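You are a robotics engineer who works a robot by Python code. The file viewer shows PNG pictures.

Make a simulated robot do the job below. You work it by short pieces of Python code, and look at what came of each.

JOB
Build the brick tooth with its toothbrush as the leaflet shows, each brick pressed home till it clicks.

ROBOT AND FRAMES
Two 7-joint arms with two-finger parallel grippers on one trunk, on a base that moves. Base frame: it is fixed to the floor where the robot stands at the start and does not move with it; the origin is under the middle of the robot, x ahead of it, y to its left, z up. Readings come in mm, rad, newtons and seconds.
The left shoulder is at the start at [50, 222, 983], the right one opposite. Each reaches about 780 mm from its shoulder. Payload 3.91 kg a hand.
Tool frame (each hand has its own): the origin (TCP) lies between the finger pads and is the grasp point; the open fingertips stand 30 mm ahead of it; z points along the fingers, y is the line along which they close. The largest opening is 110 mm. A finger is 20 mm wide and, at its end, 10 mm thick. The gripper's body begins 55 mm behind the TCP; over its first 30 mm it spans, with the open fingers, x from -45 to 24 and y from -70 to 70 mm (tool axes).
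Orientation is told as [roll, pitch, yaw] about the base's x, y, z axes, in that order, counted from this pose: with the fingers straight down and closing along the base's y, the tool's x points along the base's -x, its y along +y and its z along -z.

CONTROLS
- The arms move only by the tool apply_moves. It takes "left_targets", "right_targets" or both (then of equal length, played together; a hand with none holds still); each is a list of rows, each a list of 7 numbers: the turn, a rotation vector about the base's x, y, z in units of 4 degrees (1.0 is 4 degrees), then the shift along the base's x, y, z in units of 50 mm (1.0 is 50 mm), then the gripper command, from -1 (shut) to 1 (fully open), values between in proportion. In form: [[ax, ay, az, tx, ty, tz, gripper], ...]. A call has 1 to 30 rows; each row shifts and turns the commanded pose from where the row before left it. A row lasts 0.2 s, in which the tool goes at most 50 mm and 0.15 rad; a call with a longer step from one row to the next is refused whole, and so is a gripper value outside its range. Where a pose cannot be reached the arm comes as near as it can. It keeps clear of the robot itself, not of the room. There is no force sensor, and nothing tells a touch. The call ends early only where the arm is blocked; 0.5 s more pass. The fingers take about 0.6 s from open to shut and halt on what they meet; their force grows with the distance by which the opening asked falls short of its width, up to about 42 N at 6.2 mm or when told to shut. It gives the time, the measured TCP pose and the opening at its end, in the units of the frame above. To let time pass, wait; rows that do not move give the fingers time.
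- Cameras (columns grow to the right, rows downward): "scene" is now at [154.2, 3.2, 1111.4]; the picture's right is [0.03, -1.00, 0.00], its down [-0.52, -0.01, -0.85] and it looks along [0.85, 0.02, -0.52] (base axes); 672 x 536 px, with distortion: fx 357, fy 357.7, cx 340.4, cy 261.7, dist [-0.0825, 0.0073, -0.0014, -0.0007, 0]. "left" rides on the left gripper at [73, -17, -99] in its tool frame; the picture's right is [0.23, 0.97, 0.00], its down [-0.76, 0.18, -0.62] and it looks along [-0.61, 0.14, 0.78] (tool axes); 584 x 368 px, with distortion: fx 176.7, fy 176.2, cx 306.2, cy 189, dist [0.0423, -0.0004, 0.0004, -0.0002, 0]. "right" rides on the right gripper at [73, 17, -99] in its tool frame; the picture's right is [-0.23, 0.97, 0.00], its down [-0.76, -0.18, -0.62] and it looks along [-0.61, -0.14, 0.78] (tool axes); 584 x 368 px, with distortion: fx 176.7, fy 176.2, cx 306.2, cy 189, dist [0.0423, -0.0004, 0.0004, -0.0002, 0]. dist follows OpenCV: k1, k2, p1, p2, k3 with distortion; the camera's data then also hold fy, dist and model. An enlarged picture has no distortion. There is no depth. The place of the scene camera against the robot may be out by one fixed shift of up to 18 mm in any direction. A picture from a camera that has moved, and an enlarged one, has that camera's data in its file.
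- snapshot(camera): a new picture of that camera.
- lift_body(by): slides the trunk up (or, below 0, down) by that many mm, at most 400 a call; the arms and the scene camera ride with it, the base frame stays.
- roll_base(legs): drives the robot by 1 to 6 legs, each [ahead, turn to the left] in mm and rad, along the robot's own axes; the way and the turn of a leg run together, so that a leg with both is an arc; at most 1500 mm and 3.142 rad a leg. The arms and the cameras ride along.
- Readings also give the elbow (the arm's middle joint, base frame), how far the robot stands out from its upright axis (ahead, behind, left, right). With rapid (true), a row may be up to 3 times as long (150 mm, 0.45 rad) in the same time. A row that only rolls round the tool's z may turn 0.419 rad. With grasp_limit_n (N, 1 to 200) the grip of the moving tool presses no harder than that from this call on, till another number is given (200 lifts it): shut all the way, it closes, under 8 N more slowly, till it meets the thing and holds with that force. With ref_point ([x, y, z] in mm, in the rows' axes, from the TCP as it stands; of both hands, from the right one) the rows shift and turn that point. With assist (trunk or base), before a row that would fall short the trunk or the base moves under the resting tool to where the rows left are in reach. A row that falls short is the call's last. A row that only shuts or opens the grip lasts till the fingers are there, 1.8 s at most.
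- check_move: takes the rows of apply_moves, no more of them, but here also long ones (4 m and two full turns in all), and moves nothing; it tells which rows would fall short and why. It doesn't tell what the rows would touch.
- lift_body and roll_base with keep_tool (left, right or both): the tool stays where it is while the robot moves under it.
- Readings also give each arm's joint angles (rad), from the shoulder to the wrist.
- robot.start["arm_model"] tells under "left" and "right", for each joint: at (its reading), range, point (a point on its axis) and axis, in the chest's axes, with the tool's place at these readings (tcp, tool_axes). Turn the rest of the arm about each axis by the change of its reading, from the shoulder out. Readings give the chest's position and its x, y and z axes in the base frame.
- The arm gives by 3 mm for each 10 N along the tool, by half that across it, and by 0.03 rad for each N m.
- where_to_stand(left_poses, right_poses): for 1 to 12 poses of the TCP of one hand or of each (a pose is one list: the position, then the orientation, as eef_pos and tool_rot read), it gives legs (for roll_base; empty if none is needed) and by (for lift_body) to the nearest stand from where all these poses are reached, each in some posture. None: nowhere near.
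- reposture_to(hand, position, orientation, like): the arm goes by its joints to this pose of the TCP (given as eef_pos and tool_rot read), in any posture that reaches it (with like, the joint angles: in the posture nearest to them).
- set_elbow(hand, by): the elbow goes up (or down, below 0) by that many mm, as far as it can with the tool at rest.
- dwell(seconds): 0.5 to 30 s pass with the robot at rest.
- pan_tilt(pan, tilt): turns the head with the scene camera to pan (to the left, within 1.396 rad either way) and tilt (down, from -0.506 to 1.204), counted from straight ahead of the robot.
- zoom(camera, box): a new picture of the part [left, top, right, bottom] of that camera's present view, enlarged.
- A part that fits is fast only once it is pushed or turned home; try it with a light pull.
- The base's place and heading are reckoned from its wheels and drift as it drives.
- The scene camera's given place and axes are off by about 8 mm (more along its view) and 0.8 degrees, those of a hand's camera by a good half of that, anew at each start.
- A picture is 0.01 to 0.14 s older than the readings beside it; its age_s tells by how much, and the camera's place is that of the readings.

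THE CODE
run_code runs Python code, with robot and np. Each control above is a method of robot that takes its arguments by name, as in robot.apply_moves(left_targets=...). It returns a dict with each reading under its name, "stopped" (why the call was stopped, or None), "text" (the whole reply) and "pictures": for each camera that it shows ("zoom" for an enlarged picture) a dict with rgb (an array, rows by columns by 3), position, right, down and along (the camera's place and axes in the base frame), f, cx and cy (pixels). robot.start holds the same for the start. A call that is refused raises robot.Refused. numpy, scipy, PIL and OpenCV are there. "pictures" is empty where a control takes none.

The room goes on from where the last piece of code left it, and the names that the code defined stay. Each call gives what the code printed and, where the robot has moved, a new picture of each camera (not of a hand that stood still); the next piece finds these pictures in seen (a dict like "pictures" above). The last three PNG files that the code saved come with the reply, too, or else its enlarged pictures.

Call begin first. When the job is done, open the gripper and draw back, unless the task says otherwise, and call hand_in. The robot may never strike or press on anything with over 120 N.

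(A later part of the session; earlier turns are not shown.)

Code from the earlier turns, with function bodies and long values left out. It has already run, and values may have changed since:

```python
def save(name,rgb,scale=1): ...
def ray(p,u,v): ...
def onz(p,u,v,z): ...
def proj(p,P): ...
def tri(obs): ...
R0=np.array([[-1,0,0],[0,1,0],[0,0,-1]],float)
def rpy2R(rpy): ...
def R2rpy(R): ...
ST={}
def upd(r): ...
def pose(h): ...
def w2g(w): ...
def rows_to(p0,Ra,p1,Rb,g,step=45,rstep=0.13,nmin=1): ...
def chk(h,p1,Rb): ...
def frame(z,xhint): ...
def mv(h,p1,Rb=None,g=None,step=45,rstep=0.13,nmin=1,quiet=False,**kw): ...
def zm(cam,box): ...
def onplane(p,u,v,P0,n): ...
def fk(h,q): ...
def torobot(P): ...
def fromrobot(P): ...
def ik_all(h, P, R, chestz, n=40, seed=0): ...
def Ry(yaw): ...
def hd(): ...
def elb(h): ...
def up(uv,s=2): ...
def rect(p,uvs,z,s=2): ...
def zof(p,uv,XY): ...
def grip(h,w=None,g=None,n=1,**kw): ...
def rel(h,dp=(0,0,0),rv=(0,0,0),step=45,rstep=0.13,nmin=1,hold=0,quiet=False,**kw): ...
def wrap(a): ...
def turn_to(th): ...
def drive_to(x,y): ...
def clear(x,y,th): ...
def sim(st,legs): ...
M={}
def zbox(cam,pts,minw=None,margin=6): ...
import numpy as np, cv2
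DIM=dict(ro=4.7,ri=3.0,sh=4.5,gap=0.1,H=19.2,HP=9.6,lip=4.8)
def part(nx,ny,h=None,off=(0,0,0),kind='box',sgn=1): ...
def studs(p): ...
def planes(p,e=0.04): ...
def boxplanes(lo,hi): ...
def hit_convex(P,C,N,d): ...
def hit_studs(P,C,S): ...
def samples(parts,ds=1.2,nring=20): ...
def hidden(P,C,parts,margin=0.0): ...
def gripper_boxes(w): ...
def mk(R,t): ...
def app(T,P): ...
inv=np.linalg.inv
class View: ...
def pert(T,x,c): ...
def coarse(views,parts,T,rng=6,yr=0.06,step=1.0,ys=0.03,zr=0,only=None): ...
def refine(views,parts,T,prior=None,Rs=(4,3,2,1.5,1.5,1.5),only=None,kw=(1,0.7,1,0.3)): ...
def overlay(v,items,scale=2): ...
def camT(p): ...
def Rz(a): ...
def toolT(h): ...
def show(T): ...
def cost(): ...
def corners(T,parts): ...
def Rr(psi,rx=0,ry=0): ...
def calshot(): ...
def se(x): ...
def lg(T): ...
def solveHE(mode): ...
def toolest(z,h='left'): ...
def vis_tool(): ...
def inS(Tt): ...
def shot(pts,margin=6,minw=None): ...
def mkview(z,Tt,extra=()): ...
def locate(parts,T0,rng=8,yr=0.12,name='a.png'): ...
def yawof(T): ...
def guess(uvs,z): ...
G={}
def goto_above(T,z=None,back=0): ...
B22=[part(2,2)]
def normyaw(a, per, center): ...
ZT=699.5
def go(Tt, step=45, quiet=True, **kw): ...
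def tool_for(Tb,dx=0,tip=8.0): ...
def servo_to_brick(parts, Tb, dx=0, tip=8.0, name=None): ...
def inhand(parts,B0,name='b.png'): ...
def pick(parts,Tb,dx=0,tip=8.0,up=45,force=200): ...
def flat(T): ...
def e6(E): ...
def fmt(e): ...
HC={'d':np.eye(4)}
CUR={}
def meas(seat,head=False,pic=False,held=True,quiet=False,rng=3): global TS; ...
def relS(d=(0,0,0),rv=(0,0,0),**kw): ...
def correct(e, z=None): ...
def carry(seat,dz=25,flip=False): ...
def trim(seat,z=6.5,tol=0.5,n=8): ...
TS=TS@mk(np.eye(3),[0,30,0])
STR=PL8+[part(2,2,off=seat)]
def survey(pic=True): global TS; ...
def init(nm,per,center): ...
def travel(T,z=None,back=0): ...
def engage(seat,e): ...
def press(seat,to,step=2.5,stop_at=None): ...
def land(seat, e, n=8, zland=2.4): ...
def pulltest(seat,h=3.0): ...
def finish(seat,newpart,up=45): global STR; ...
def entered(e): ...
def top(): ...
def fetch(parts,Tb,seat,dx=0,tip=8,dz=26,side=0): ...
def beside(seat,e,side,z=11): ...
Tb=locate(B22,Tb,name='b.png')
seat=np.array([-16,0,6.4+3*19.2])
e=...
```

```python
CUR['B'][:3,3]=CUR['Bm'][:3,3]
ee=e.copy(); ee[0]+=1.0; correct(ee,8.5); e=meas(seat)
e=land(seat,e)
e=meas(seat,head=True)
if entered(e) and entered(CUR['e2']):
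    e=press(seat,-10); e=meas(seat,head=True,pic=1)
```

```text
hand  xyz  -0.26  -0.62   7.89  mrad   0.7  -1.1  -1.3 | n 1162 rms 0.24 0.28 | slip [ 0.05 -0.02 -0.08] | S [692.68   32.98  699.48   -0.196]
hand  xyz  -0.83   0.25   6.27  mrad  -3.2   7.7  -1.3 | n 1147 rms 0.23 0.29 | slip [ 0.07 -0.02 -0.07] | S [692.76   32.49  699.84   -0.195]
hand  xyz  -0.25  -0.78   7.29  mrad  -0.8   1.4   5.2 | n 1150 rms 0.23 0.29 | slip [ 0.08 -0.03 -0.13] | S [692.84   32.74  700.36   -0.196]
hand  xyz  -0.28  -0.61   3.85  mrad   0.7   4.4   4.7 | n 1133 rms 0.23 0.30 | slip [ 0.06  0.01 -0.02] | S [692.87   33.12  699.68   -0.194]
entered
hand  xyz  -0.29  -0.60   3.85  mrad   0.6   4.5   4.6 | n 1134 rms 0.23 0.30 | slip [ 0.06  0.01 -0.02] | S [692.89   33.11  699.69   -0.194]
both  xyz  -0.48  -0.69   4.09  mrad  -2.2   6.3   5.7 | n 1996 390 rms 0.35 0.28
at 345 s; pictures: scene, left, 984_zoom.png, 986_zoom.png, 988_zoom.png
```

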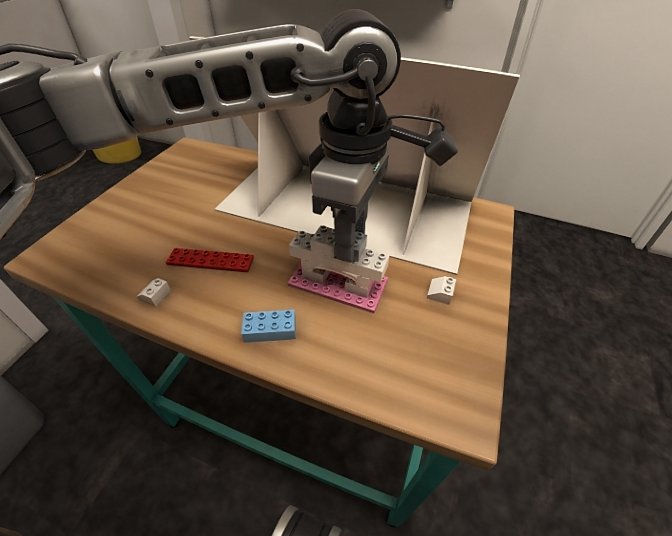

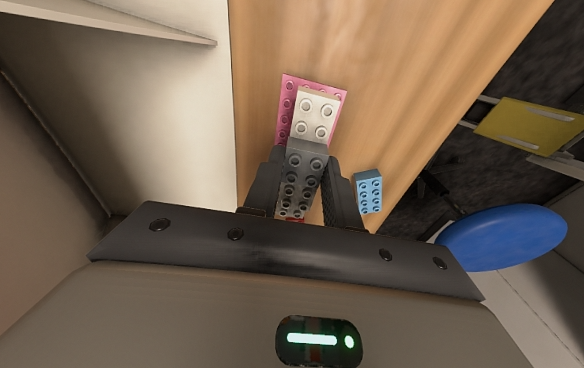

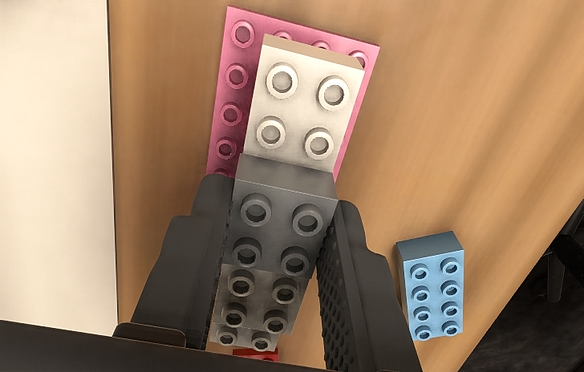

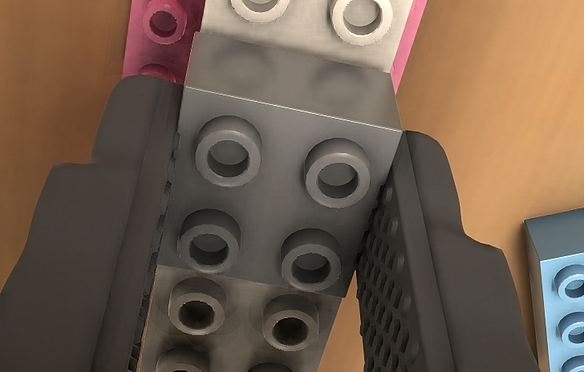

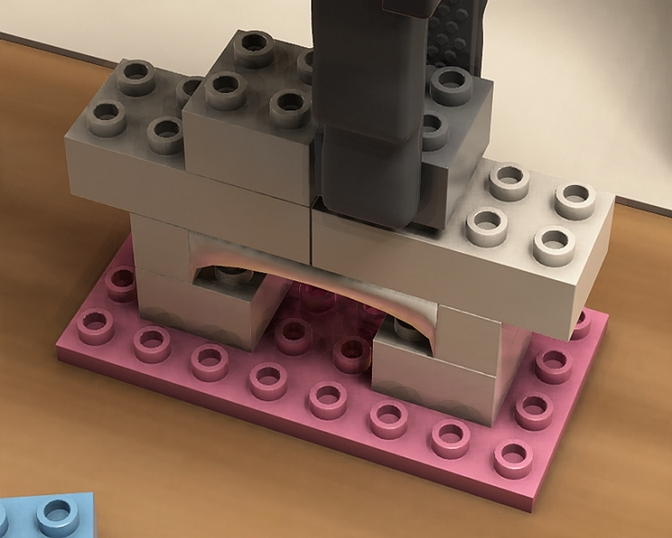

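```python
def entered(e):
    L=CUR.get('half',CUR['parts'][0]['nx']*8-8)
    return e[2]+abs(e[4])*L*0.8<3.95 and np.hypot(e[0],abs(e[1])+abs(e[5])*L*0.7)<0.45
relS((0.3,0.5,4)); e=meas(seat)
e=land(seat,e)
e=meas(seat,head=True)
if entered(e) and entered(CUR['e2']):
    e=press(seat,-10); e=meas(seat,head=True,pic=1)
```

```text
hand  xyz   0.26   0.32   5.94  mrad  -0.1   2.7   4.7 | n 1136 rms 0.24 0.28 | slip [ 0.05 -0.01 -0.08] | S [693.18   32.27  700.03   -0.195]
hand  xyz   0.12   0.16   7.13  mrad   0.0   2.9  -2.3 | n 1149 rms 0.23 0.28 | slip [ 0.05 -0.02 -0.08] | S [693.33   32.81  701.14   -0.196]
hand  xyz  -0.22   0.98   8.18  mrad   2.3  -3.6  -4.3 | n 1196 rms 0.25 0.27 | slip [ 0.   -0.01 -0.03] | S [692.55   33.58  699.8    -0.195]
hand  xyz   0.18   0.05   3.22  mrad   4.0  -4.3  -1.7 | n 1139 rms 0.24 0.30 | slip [ 0.08 -0.02 -0.08] | S [692.35   32.64  700.35   -0.199]
entered
hand  xyz   0.18   0.04   3.24  mrad   4.0  -4.5  -1.7 | n 1134 rms 0.23 0.30 | slip [ 0.08 -0.02 -0.08] | S [692.35   32.65  700.33   -0.199]
both  xyz   0.02  -0.04   3.42  mrad   1.2  -2.8  -0.8 | n 1996 387 rms 0.35 0.29
cmd -0.1  hand  xyz   0.20   0.07   2.91  mrad   2.0  -4.6  -1.7 | n 1128 rms 0.23 0.29 | slip [ 0.06 -0.01 -0.05] | S [692.62   32.31  700.31   -0.198]
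cmd -2.6  hand  xyz   0.21   0.06   2.68  mrad   1.0  -4.1  -1.5 | n 1115 rms 0.23 0.29 | slip [ 0.04  0.   -0.01] | S [693.46   32.42  700.24   -0.197]
cmd -5.1  hand  xyz   0.18   0.04  -0.18  mrad   0.5  -5.6  -0.9 | n 1077 rms 0.23 0.25 | slip [ 0.06 -0.01 -0.07] | S [692.26   31.86  699.88   -0.197]
cmd -7.6  hand  xyz   0.17   0.02  -0.23  mrad  -1.7  -2.9  -0.4 | n 1086 rms 0.23 0.26 | slip [ 0.05 -0.01 -0.08] | S [692.43   31.84  699.98   -0.198]
cmd -10.0  hand  xyz   0.17   0.03  -0.23  mrad  -1.8  -2.8  -0.4 | n 1089 rms 0.23 0.26 | slip [ 0.06 -0.   -0.08] | S [692.34   31.84  699.99   -0.197]
hand  xyz   0.17   0.03  -0.23  mrad  -1.9  -2.8  -0.4 | n 1088 rms 0.23 0.26 | slip [ 0.05 -0.   -0.08] | S [692.34   31.84  699.99   -0.197]
both  xyz   0.00  -0.06  -0.02  mrad  -4.6  -1.3   0.0 | n 1925 369 rms 0.35 0.26
at 350 s; pictures: scene, left, a.png, b.png
```

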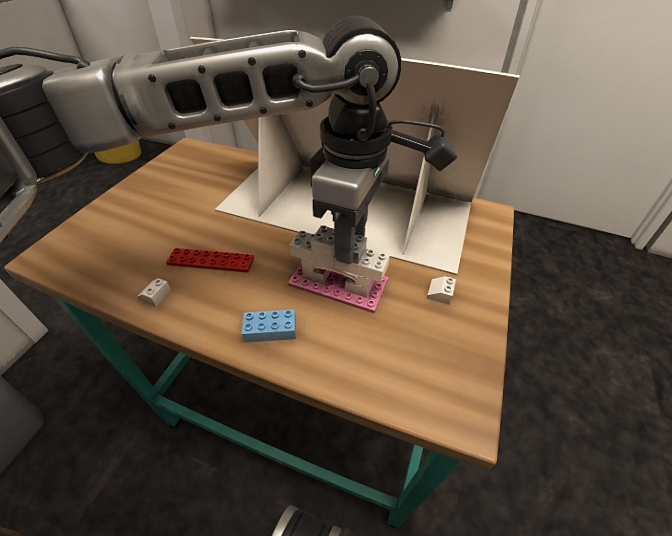

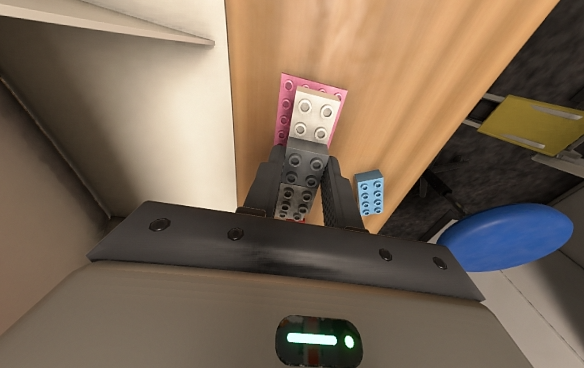

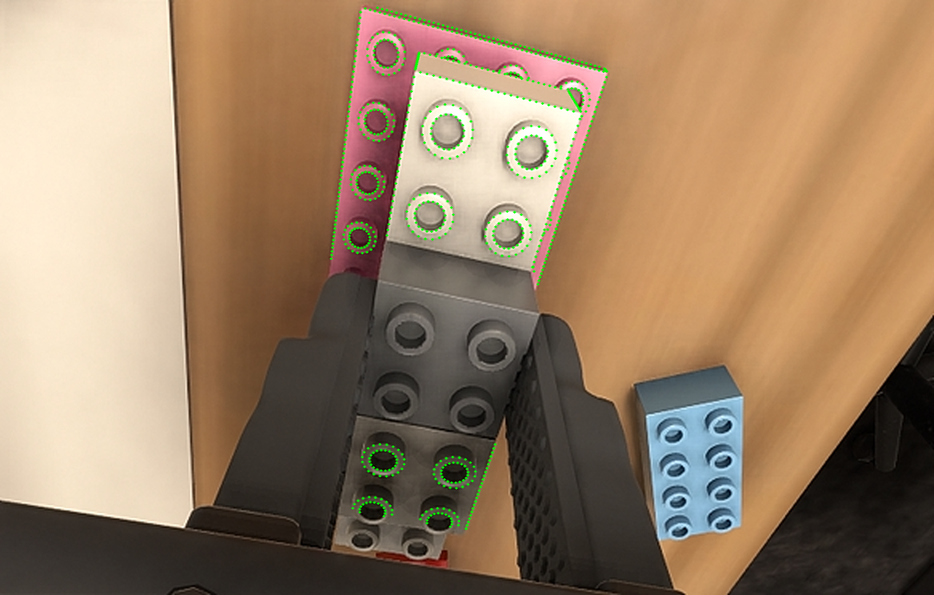

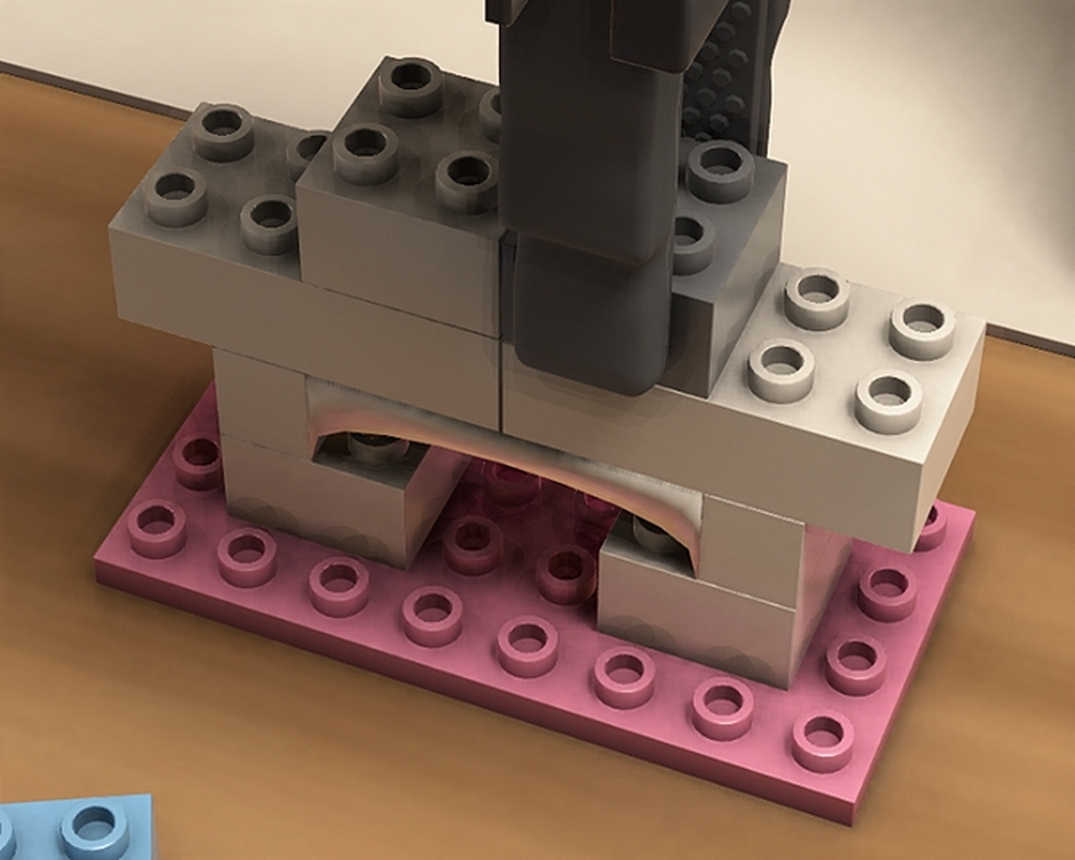

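```python
pulltest(seat); finish(seat,B22[0]); survey()
SL=[part(2,2,kind='slope',sgn=1)]
Tb=mk(Rz(hd()+np.pi/2),[*fromrobot((326,402,0))[:2],ZT])
grip('left',w=50)
travel(Tb)
Tb=locate(SL,Tb,name='b.png')
zs=zbox('scene',app(inv(HC['d']),corners(init('slope1',2*np.pi,0),SL)),margin=3); save('c.png',zs['rgb'])
```

```text
if came along : xyz   0.18   0.06  -0.06  mrad  -1.5  -2.9  -0.2 rms 0.19 n 851 plate z 3.4
  if stayed : xyz   0.18   0.06  -0.06  mrad  -1.5  -2.8  -0.2 rms 0.19 n 851 plate z 3.4
grip 42.2 [676.3, 35.1, 798.9] None
S [692.13   32.38  699.41    0.005  -0.001  -0.198] n 1647 rms 0.20
grip 50.2 [675.7, 35.9, 843.1] None
  elbow(robot) [ 62. 517. 991.] q [ 1.32  1.6  -1.31  2.09 -1.56  1.58 -1.07] chest z 986.9
found [938.78  105.    701.21    0.     -0.001  -0.197] n 243 rms 0.24
at 357 s; pictures: scene, left, a.png, b.png, c.png
```

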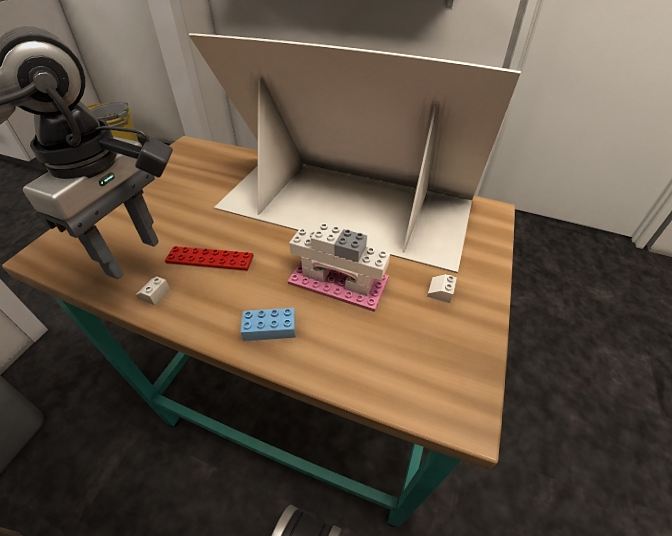

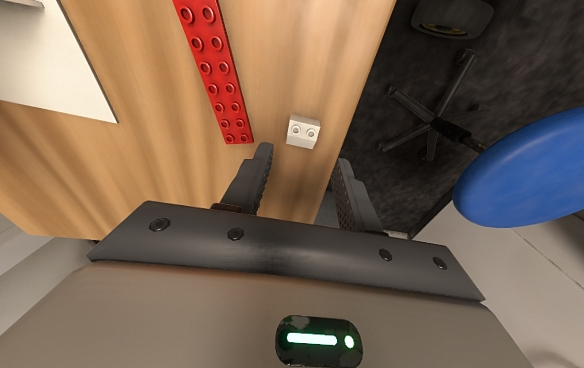

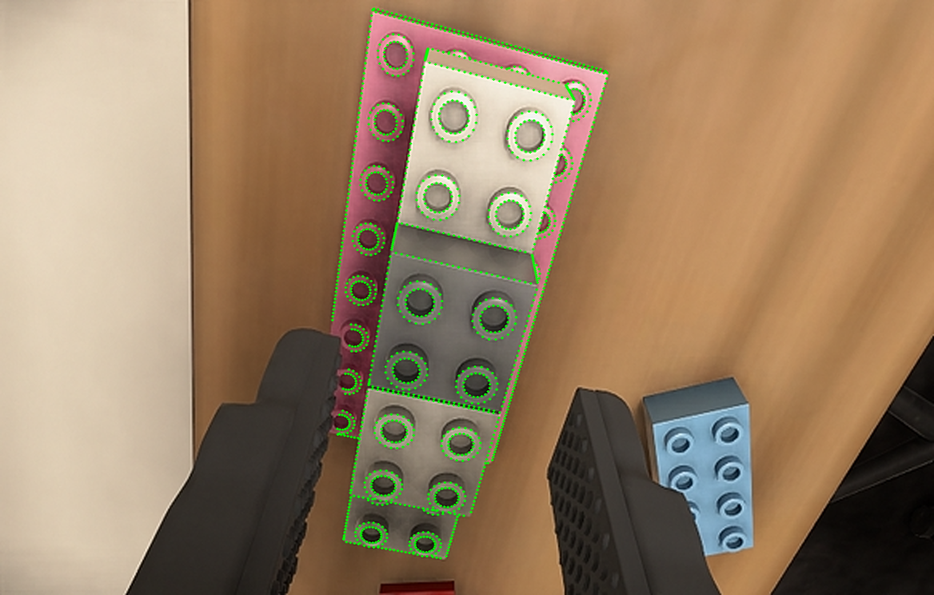

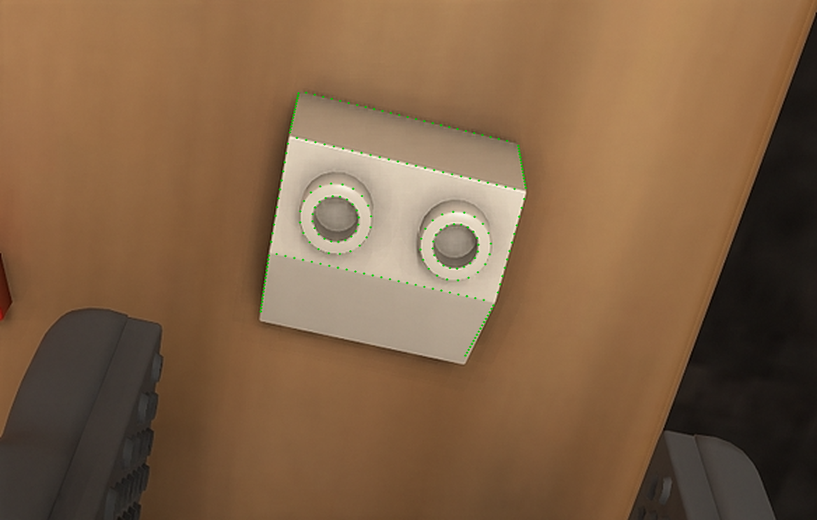

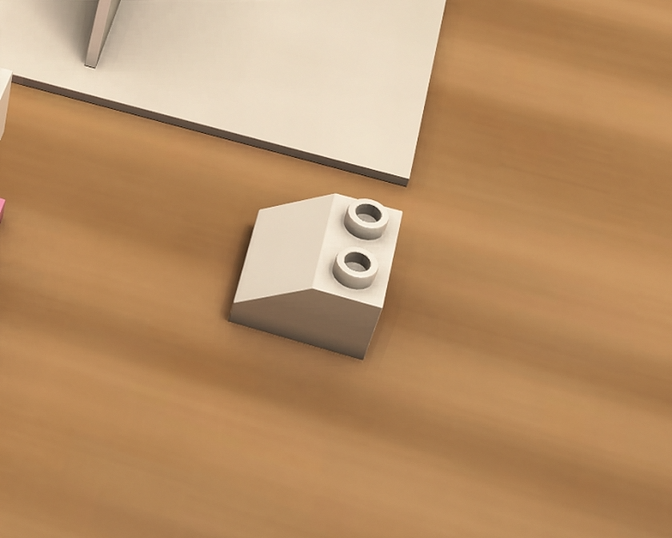

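```python
def planes(p,e=0.04):
    a=p['nx']*8-DIM['gap']-e;b=p['ny']*8-DIM['gap']-e;h=p['h']
    N=[[1,0,0],[-1,0,0],[0,1,0],[0,-1,0],[0,0,1],[0,0,-1]];d=[a,a,b,b,h-e,-e]
    if p['kind']=='slope':
        n=np.array([(h-DIM['lip'])*p['sgn'],0,16-DIM['gap']]);n/=np.linalg.norm(n);N.append(n);d.append(n[2]*h-e)
    N=np.array(N,float);return N,np.array(d)+N@p['off']
vs=View(zs,HC['d']@camT(zs)); DIM['lip']=6.4
T1s=mk(Rz(G['slope1']+np.pi/2),[M['slope1'][0]+8,M['slope1'][1]-5,ZT])
T1s=coarse([vs],SL,T1s,rng=10,yr=0.15); T1s,i=refine([vs],SL,T1s,prior=[5,5,1.5,0.004,0.004,0.1],Rs=(8,6,4,3,2)); print(show(T1s),i['rms'],torobot(T1s[:3,3]))
for l in (5.4,5.8,6.0,6.2,6.4,6.6,7.0):
    DIM['lip']=l; T,i=refine([vs],SL,T1s,Rs=(4,4),kw=(1,0.7,1,1)); print(l,round(i['rms'],3))
DIM['lip']=6.4
save('c.png',overlay(vs,[(T1s,SL,(0,200,0))]),0.7)
Tb=locate(SL,Tb,rng=2,yr=0,name='b.png')
```

```text
[549.95   23.9   700.27   -0.001  -0.002  -0.185] 0.3266092579820981 [481.575  36.741 700.271]
5.4 0.463
5.8 0.424
6.0 0.398
6.2 0.368
6.4 0.34
6.6 0.319
7.0 0.326
found [938.74  105.04  701.64    0.001  -0.005  -0.196] n 267 rms 0.24
at 357 s; pictures: c.png, b.png
```

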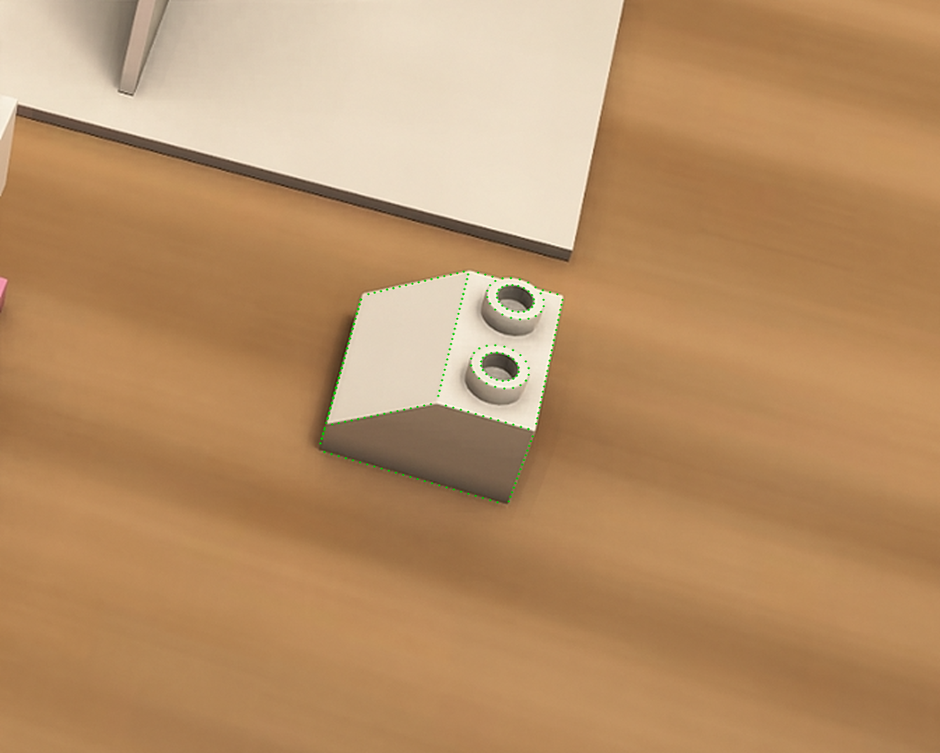

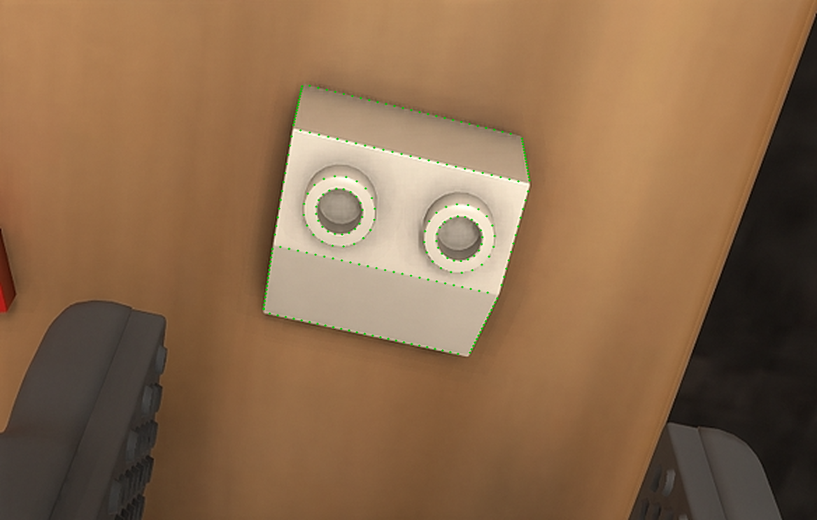

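```python
DIM['lip']=6.8
seat=np.array([48,0,6.4+3*19.2])
e=fetch(SL,Tb,seat,dx=-4,tip=4,side=3.5)
if abs(e[0]-3.5)<2.5 and abs(e[1])<3: e=beside(seat,e,2.5)
```

```text
brick [938.15  105.    699.72    0.001  -0.005  -0.196] rms 0.18 to go [ -1.88   0.46 -21.46] [0.004 0.003 0.006]
left [934.6, 106.2, 733.8] [-0.001, 0.001, -0.192] w 50.2
brick [939.04  104.48  699.46    0.     -0.008  -0.195] rms 0.2 to go [-0.06 -0.36  0.25] [ 0.    -0.001 -0.004]
grip 31.1 [934.9, 104.0, 733.3] None
grip 30.7 [934.9, 104.0, 733.3] None
left [936.1, 106.4, 773.4] [0.001, 0.001, -0.192] w 30.7
in hand [-3.97  0.04 33.77] [-0.4 -9.3 -1.6] n 206 rms 0.22 sd [0.18  0.081 0.297 0.005 0.003 0.005]
  elbow(robot) [259. 434. 958.] q [ 1.41  0.85 -1.27  1.78 -1.64  1.77 -0.66] chest z 986.9
hand  xyz   2.36  -1.05  26.58  mrad  -6.4  -8.8  -1.9 | n 1242 rms 0.27 0.26 | slip [ 0.16 -0.05 -0.19] | S [692.75   32.08  699.8    -0.197]
both  xyz   2.47  -1.03  26.47  mrad  -6.2 -11.4  -1.1 | n 2482 331 rms 0.31 0.26
hand  xyz   3.56  -0.60  11.01  mrad   2.2  -2.9  -1.6 | n 1137 rms 0.28 0.26 | slip [ 0.14 -0.05 -0.17] | S [691.3    31.72  700.34   -0.197]
both  xyz   3.59  -0.62  11.00  mrad   0.9  -4.7  -2.3 | n 2382 314 rms 0.32 0.25
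at 367 s; pictures: scene, left, a.png, b.png
```

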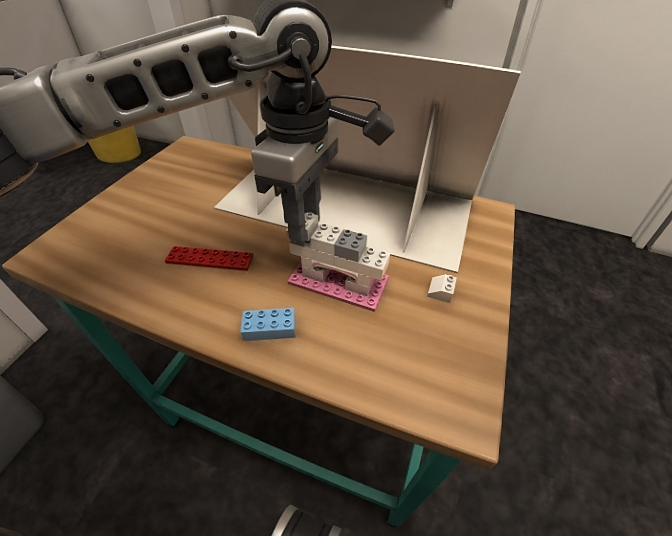

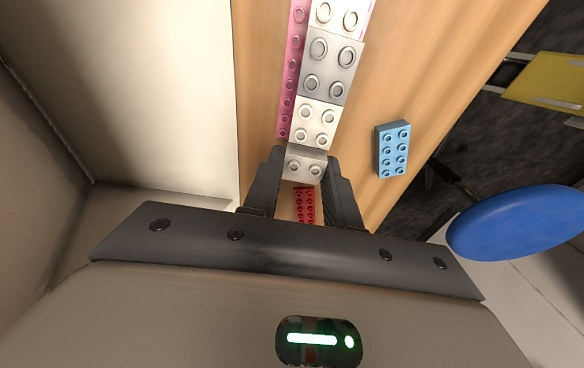

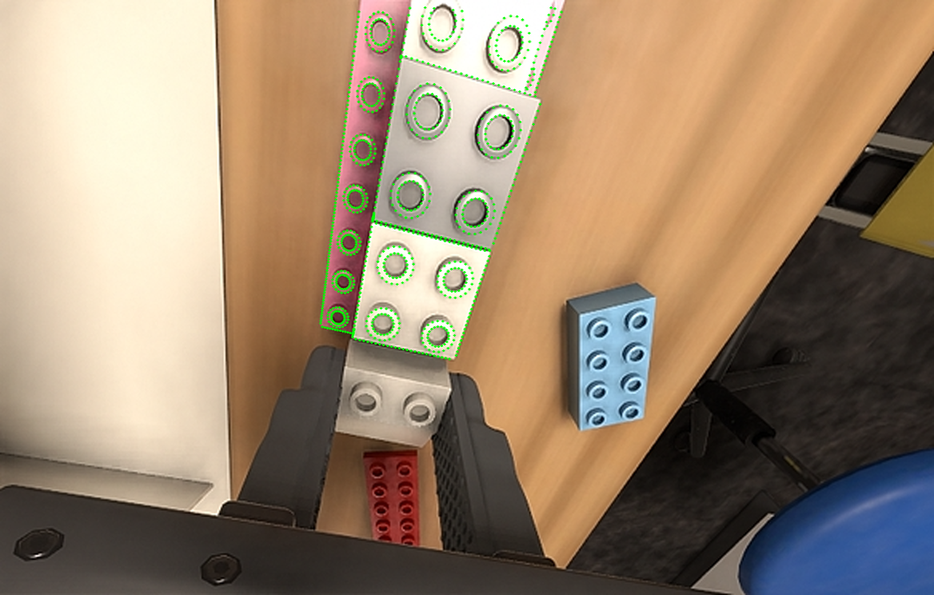

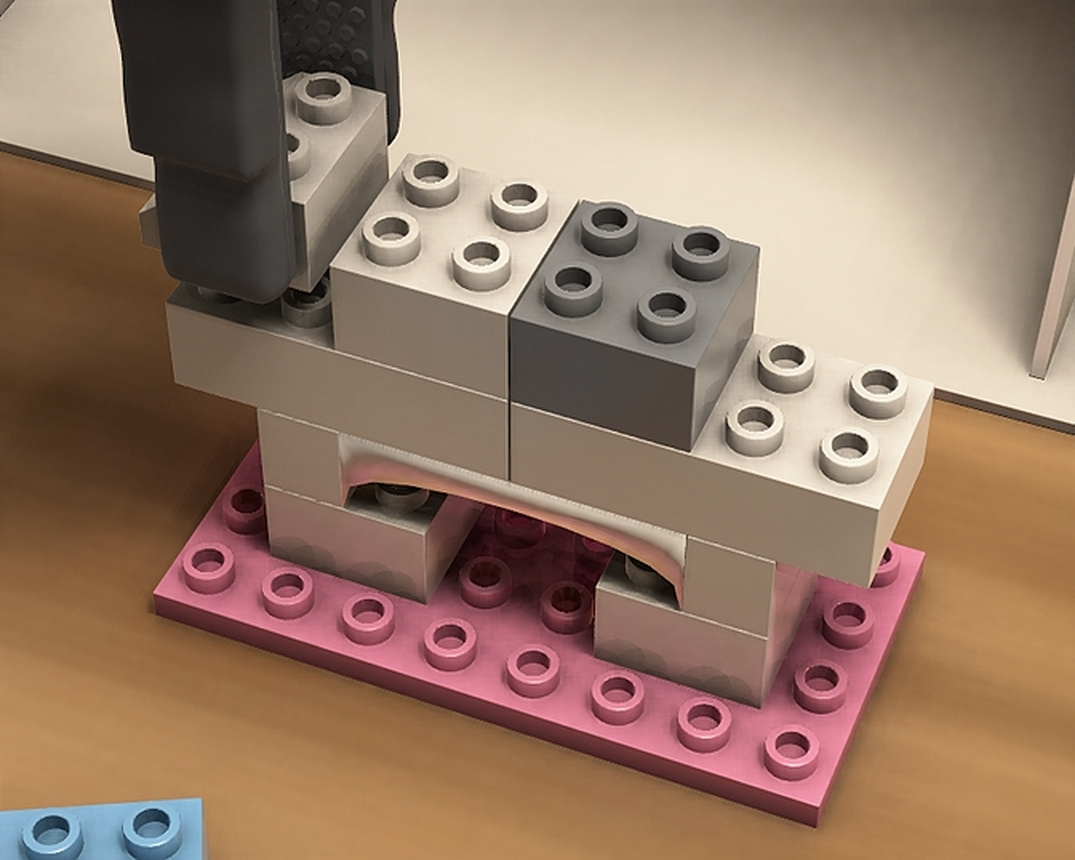

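```python
ee=e.copy(); ee[0]-=1.0; ee[4]=0; correct(ee,8.5); e=meas(seat,head=True)
e=land(seat,e)
e=meas(seat,head=True)
if entered(e) and entered(CUR['e2']):
    e=press(seat,-9.5); e=meas(seat,head=True,pic=1)
```

```text
hand  xyz   0.69  -0.42   8.86  mrad   0.5   2.5  -2.6 | n 1208 rms 0.28 0.24 | slip [ 0.22 -0.07 -0.25] | S [691.68   32.39  700.25   -0.195]
both  xyz   0.85  -0.40   8.66  mrad   0.0  -0.1  -2.0 | n 2343 284 rms 0.32 0.26
hand  xyz   0.07   0.62   6.54  mrad  -0.1   2.7   6.8 | n 1179 rms 0.27 0.26 | slip [ 0.18 -0.05 -0.22] | S [692.35   32.29  700.2    -0.196]
hand  xyz  -0.10   0.68   7.76  mrad   3.8  -4.0   0.2 | n 1145 rms 0.28 0.25 | slip [ 0.18 -0.05 -0.19] | S [692.08   31.97  699.77   -0.194]
hand  xyz   0.01  -0.03   3.58  mrad   2.2  -1.5   1.2 | n 1193 rms 0.30 0.26 | slip [ 0.17 -0.03 -0.21] | S [692.2    32.31  699.87   -0.197]
entered
hand  xyz  -0.00  -0.03   3.58  mrad   2.1  -1.4   1.2 | n 1195 rms 0.30 0.26 | slip [ 0.18 -0.03 -0.22] | S [692.2    32.31  699.88   -0.197]
both  xyz   0.07  -0.03   3.53  mrad   1.6  -3.5   1.4 | n 2316 244 rms 0.34 0.24
cmd -0.1  hand  xyz  -0.06  -0.05   3.27  mrad   0.3  -2.6   0.6 | n 1197 rms 0.30 0.25 | slip [ 0.23 -0.07 -0.26] | S [692.43   31.95  700.09   -0.196]
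cmd -2.6  hand  xyz  -0.15  -0.08   3.06  mrad  -4.1  -4.1   1.4 | n 1131 rms 0.28 0.29 | slip [ 0.27 -0.08 -0.36] | S [692.79   31.89  700.08   -0.197]
cmd -5.1  hand  xyz  -0.15  -0.08   0.36  mrad  -3.2  -4.3   1.4 | n 1147 rms 0.29 0.27 | slip [ 0.27 -0.1  -0.34] | S [691.81   32.01  700.61   -0.197]
cmd -7.6  hand  xyz  -0.13  -0.09   0.33  mrad  -3.3  -4.1   1.3 | n 1144 rms 0.30 0.27 | slip [ 0.28 -0.1  -0.35] | S [691.76   32.04  700.64   -0.197]
cmd -9.5  hand  xyz  -0.14  -0.09   0.33  mrad  -3.5  -4.0   1.4 | n 1146 rms 0.29 0.28 | slip [ 0.29 -0.1  -0.36] | S [691.64   32.06  700.64   -0.197]
hand  xyz  -0.14  -0.09   0.32  mrad  -3.5  -4.0   1.3 | n 1145 rms 0.29 0.27 | slip [ 0.28 -0.1  -0.35] | S [691.64   32.06  700.64   -0.197]
both  xyz   0.08  -0.06   0.05  mrad  -4.1  -6.6   1.9 | n 2285 217 rms 0.32 0.26
at 371 s; pictures: scene, left, a.png, b.png
```

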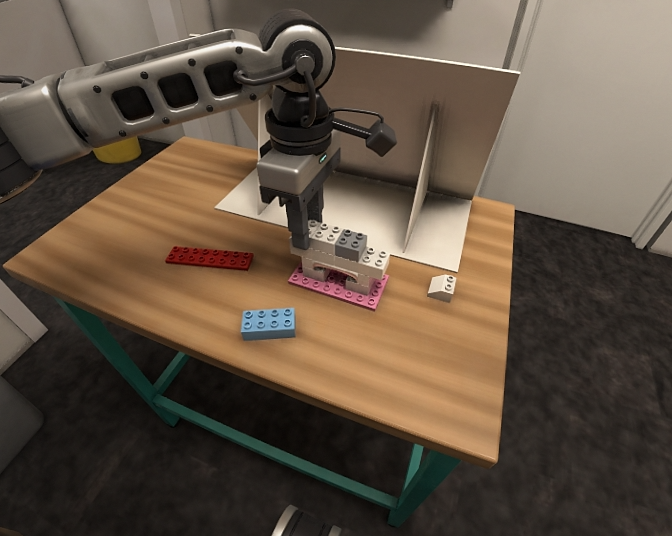

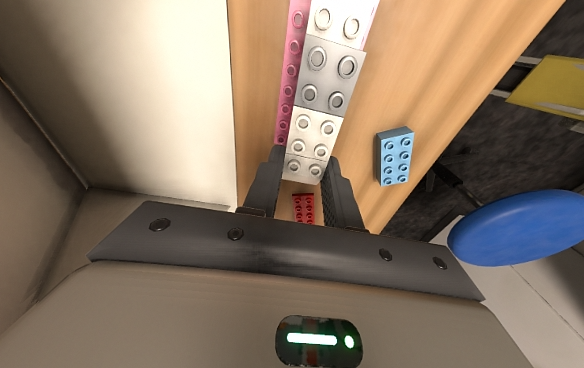

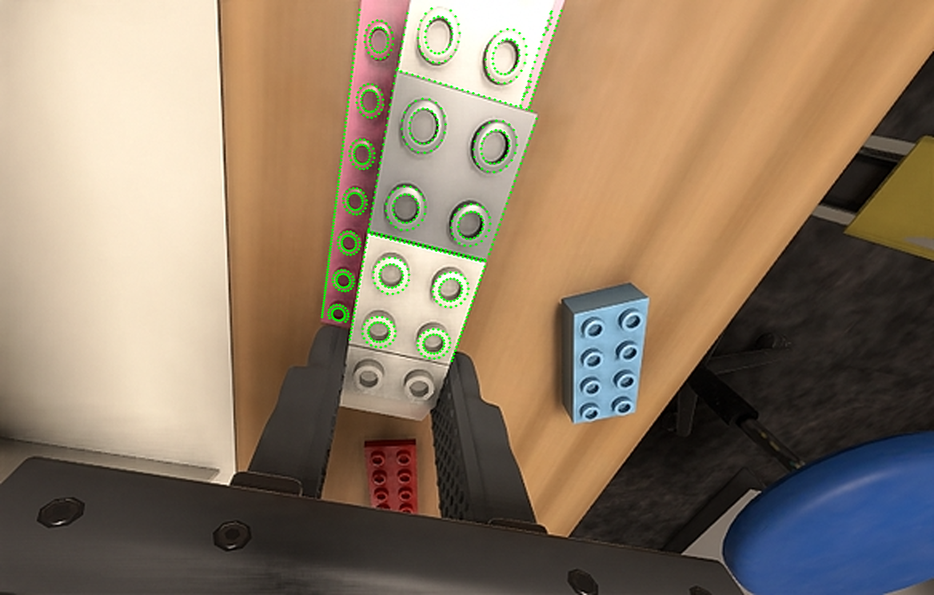

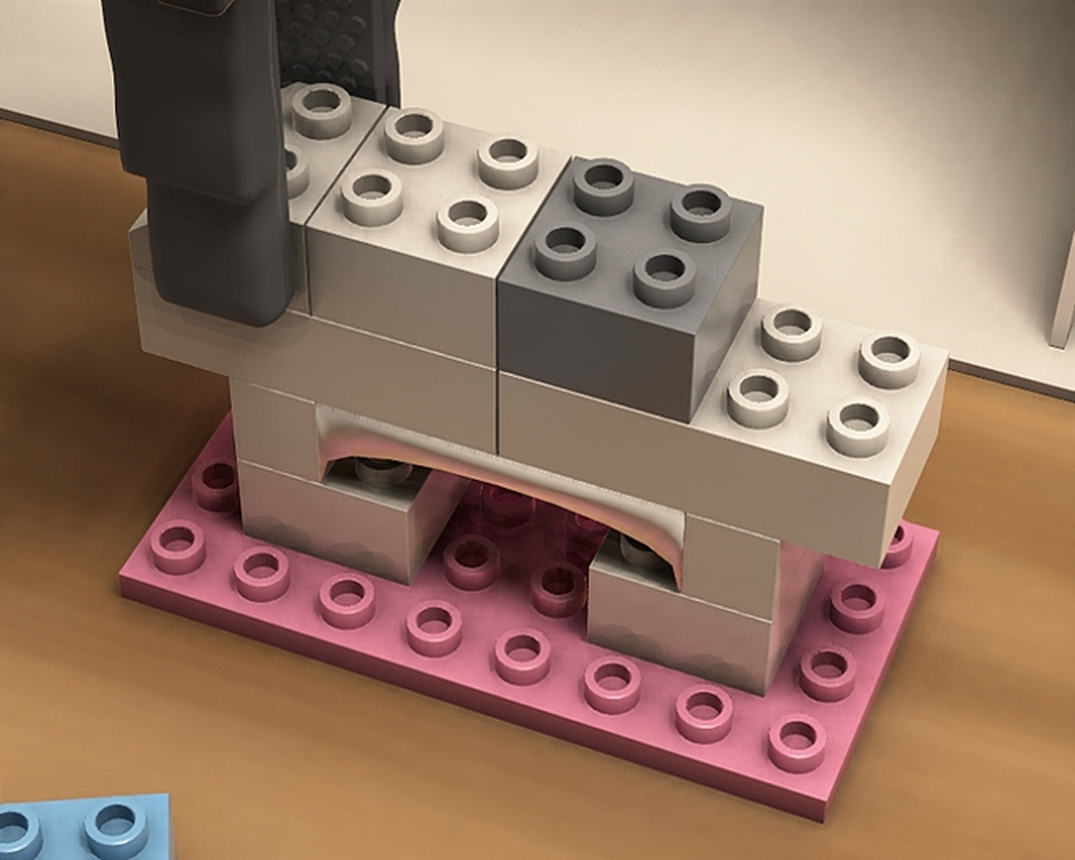

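```python
pulltest(seat); finish(seat,SL[0]); survey()
grip('left',w=48)
Tb=flat(T1s)
go(mk(Ry(yawof(Tb)),fromrobot((410,25,850)))); go(mk(Ry(yawof(Tb)),fromrobot((410,25,780))))
go(mk(Ry(yawof(Tb)),fromrobot((478,28,778))),step=25); elb('left')
Tb=locate(SL,Tb,rng=5,yr=0.06,name='b.png')
```

```text
if came along : xyz  -0.16   0.08   0.80  mrad  -2.1  -4.3   3.8 rms 0.24 n 993 plate z 2.4
  if stayed : xyz  -0.16   0.08   0.80  mrad  -2.1  -4.3   3.8 rms 0.24 n 993 plate z 2.4
grip 41.7 [736.7, 23.9, 797.0] None
S [692.63   31.99  699.58    0.004  -0.002  -0.2  ] n 1432 rms 0.26
grip 47.8 [736.4, 22.7, 841.9] None
  elbow(robot) [337. 280. 951.] q [ 1.44  0.27 -1.45  1.41 -1.7   1.64 -0.42] chest z 987.2
found [549.93   23.63  700.07   -0.001  -0.003  -0.184] n 264 rms 0.21
at 379 s; pictures: scene, left, a.png, b.png
```

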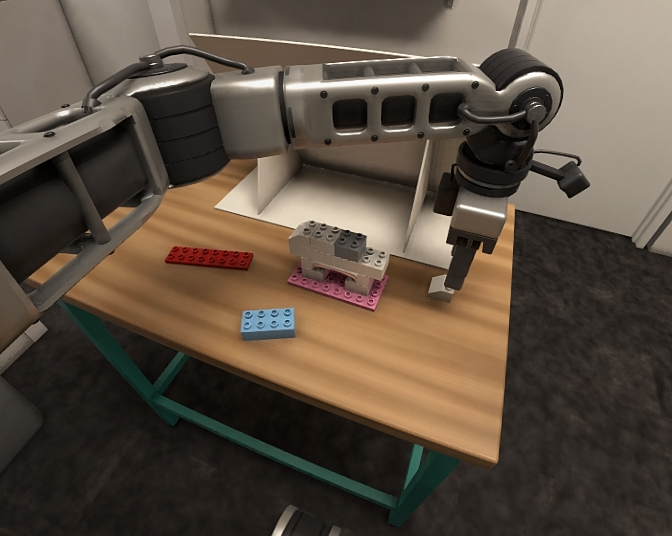

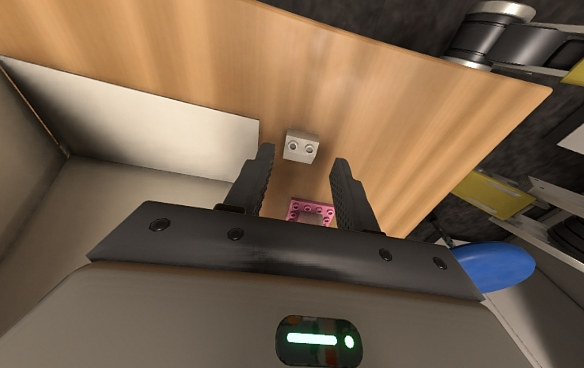

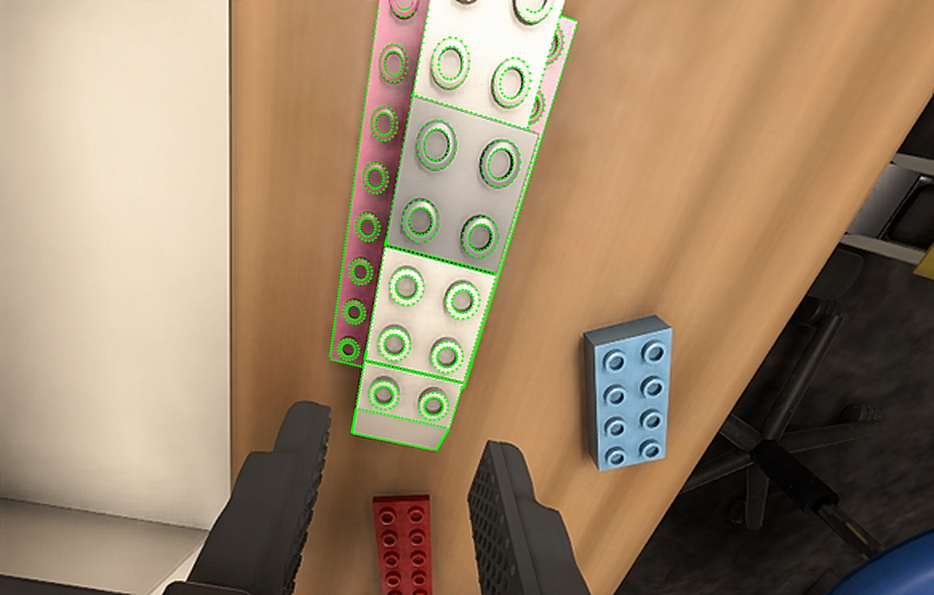

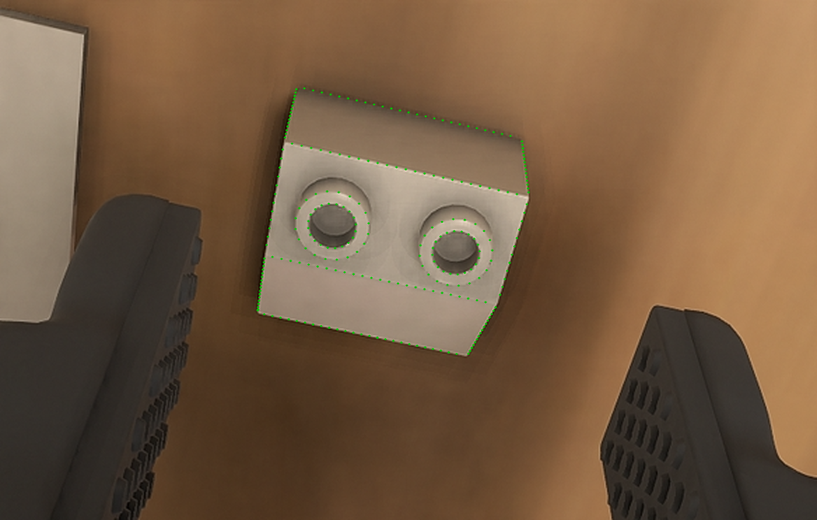

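```python
NAMES=['plate','legF','legN','arch','2x4F','2x4N','white','grey','slopeF','slopeN','blue','red']
def audit(views,T=None,pic=None):
    T=TS if T is None else T
    for k,q in enumerate(STR):
        try: Tk,i=refine(views,STR,T,only=[k],prior=[0.5,0.5,3,0.01,0.01,0.005],Rs=(3,2,1.5))
        except Exception as ex: print(NAMES[k],'not seen'); continue
        c=q['off']+[0,0,q['h']]; E=inv(T)@Tk
        print('%-7s'%NAMES[k],fmt(np.r_[app(E,c)-c,e6(E)[3:]]),'n',i['n'],'rms %.2f'%i['rms'])
def headview():
    zh=zbox('scene',app(inv(HC['d']),corners(TS,STR)),margin=3)
    vh=View(zh,HC['d']@camT(zh),[(toolT('left'),'grip',ST['left_width']+1)])
    Th=coarse([vh],STR,TS,rng=4,yr=0.0,step=1.0); Th,ih=refine([vh],STR,Th,prior=[20,20,20,0.02,0.02,0.02],Rs=(8,6,4,3,2,1.5))
    HC['d']=TS@inv(Th)@HC['d']; print('head rms %.2f'%ih['rms'])
    return View(zh,HC['d']@camT(zh),vh.occ)
vh=headview(); audit([vh]); save('a.png',vh.pic['rgb'],1.8)
```

```text
head rms 0.32
plate   xyz   0.05  -0.14  -0.10  mrad  -7.9  -1.0   0.2 n 882 rms 0.24
legF    xyz  -0.06   0.01   0.37  mrad   0.4   0.3   0.6 n 92 rms 0.19
legN    xyz   0.06   0.03   0.35  mrad   0.7   0.4  -0.8 n 118 rms 0.21
arch    xyz   0.07  -0.07   0.15  mrad  -1.3   0.9  -0.5 n 143 rms 0.22
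2x4F    xyz  -0.01  -0.15   0.10  mrad   2.0   0.9  -1.0 n 124 rms 0.20
2x4N    xyz   0.01  -0.03   0.06  mrad  -1.0  -2.7  -2.1 n 370 rms 0.27
white   xyz  -0.03   0.04   0.08  mrad  -3.3   1.9   0.6 n 299 rms 0.23
grey    xyz   0.01   0.07   0.02  mrad  -2.7   0.3   0.4 n 337 rms 0.24
slopeF  xyz  -0.17   0.29   0.30  mrad  -4.3  -4.0   1.6 n 235 rms 0.25
at 379 s; pictures: a.png
```

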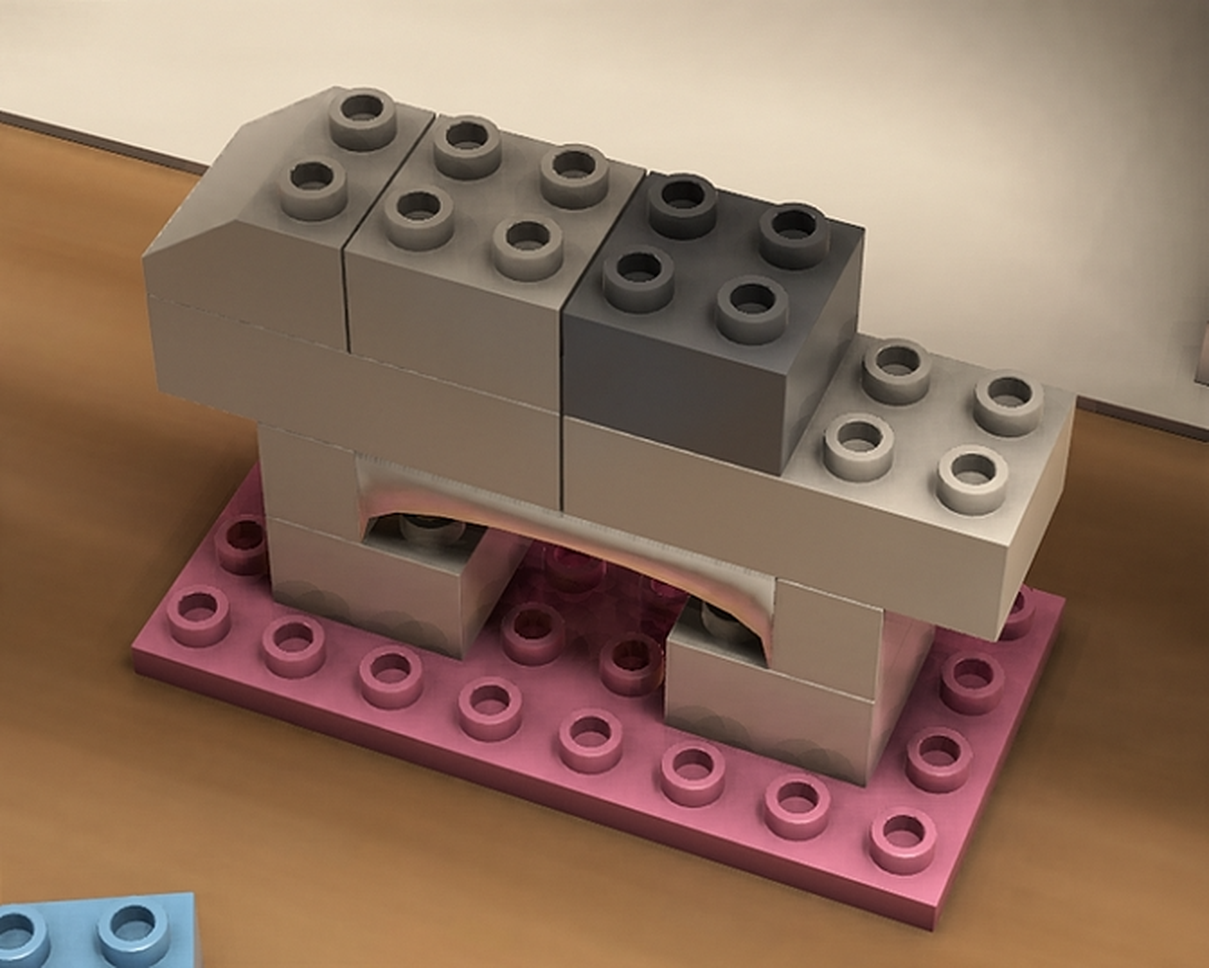

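```python
B=pick(SL,Tb,dx=-4,tip=4,up=30); B[:3,:3]=R0
go(mk(Ry(hd()+np.pi/2),fromrobot((390,20,770)))); go(mk(Ry(hd()+np.pi/2),fromrobot((390,40,840))))
for psi in (np.pi,1.5*np.pi):
    t=chk('left',fromrobot((390,60,840)),Ry(hd()+psi)); print(t.split('\n')[0])
    if not t.startswith('every'): break
    go(mk(Ry(hd()+psi),fromrobot((390,60,840)))); elb('left')
```

```text
brick [549.43   24.27  700.38    0.     -0.005  -0.185] rms 0.2 to go [ -0.49   1.1  -23.5 ] [0.003 0.    0.005]
left [545.3, 26.1, 736.0] [0.005, 0.002, -0.181] w 47.8
brick [549.95   23.99  700.17   -0.     -0.006  -0.185] rms 0.23 to go [ 0.32 -0.65 -1.5 ] [-0.005 -0.001 -0.004]
left [545.4, 24.0, 735.6] [-0.001, -0.002, -0.188] w 47.8
brick [549.73   24.07  700.69   -0.     -0.007  -0.183] rms 0.23 to go [-0.22  0.91 -0.32] [0.002 0.001 0.004]
grip 31.2 [545.2, 24.0, 735.7] None
grip 30.5 [545.3, 24.0, 735.7] None
left [547.1, 24.0, 765.3] [-0.003, -0.002, -0.188] w 30.5
in hand [-3.87  0.03 34.44] [-2.4 -6.1 -1.9] n 215 rms 0.28 sd [0.184 0.08  0.3   0.005 0.003 0.005]
every row is in reach
  elbow(robot) [323. 334. 971.] q [ 1.5   0.46 -1.35  1.88 -1.57  1.77  1.42] chest z 987.2
every row is in reach
  elbow(robot) [324. 334. 976.] q [ 1.51  0.46 -1.37  1.87 -1.57  1.75  2.98] chest z 989.6
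at 392 s; pictures: scene, left, b.png
```

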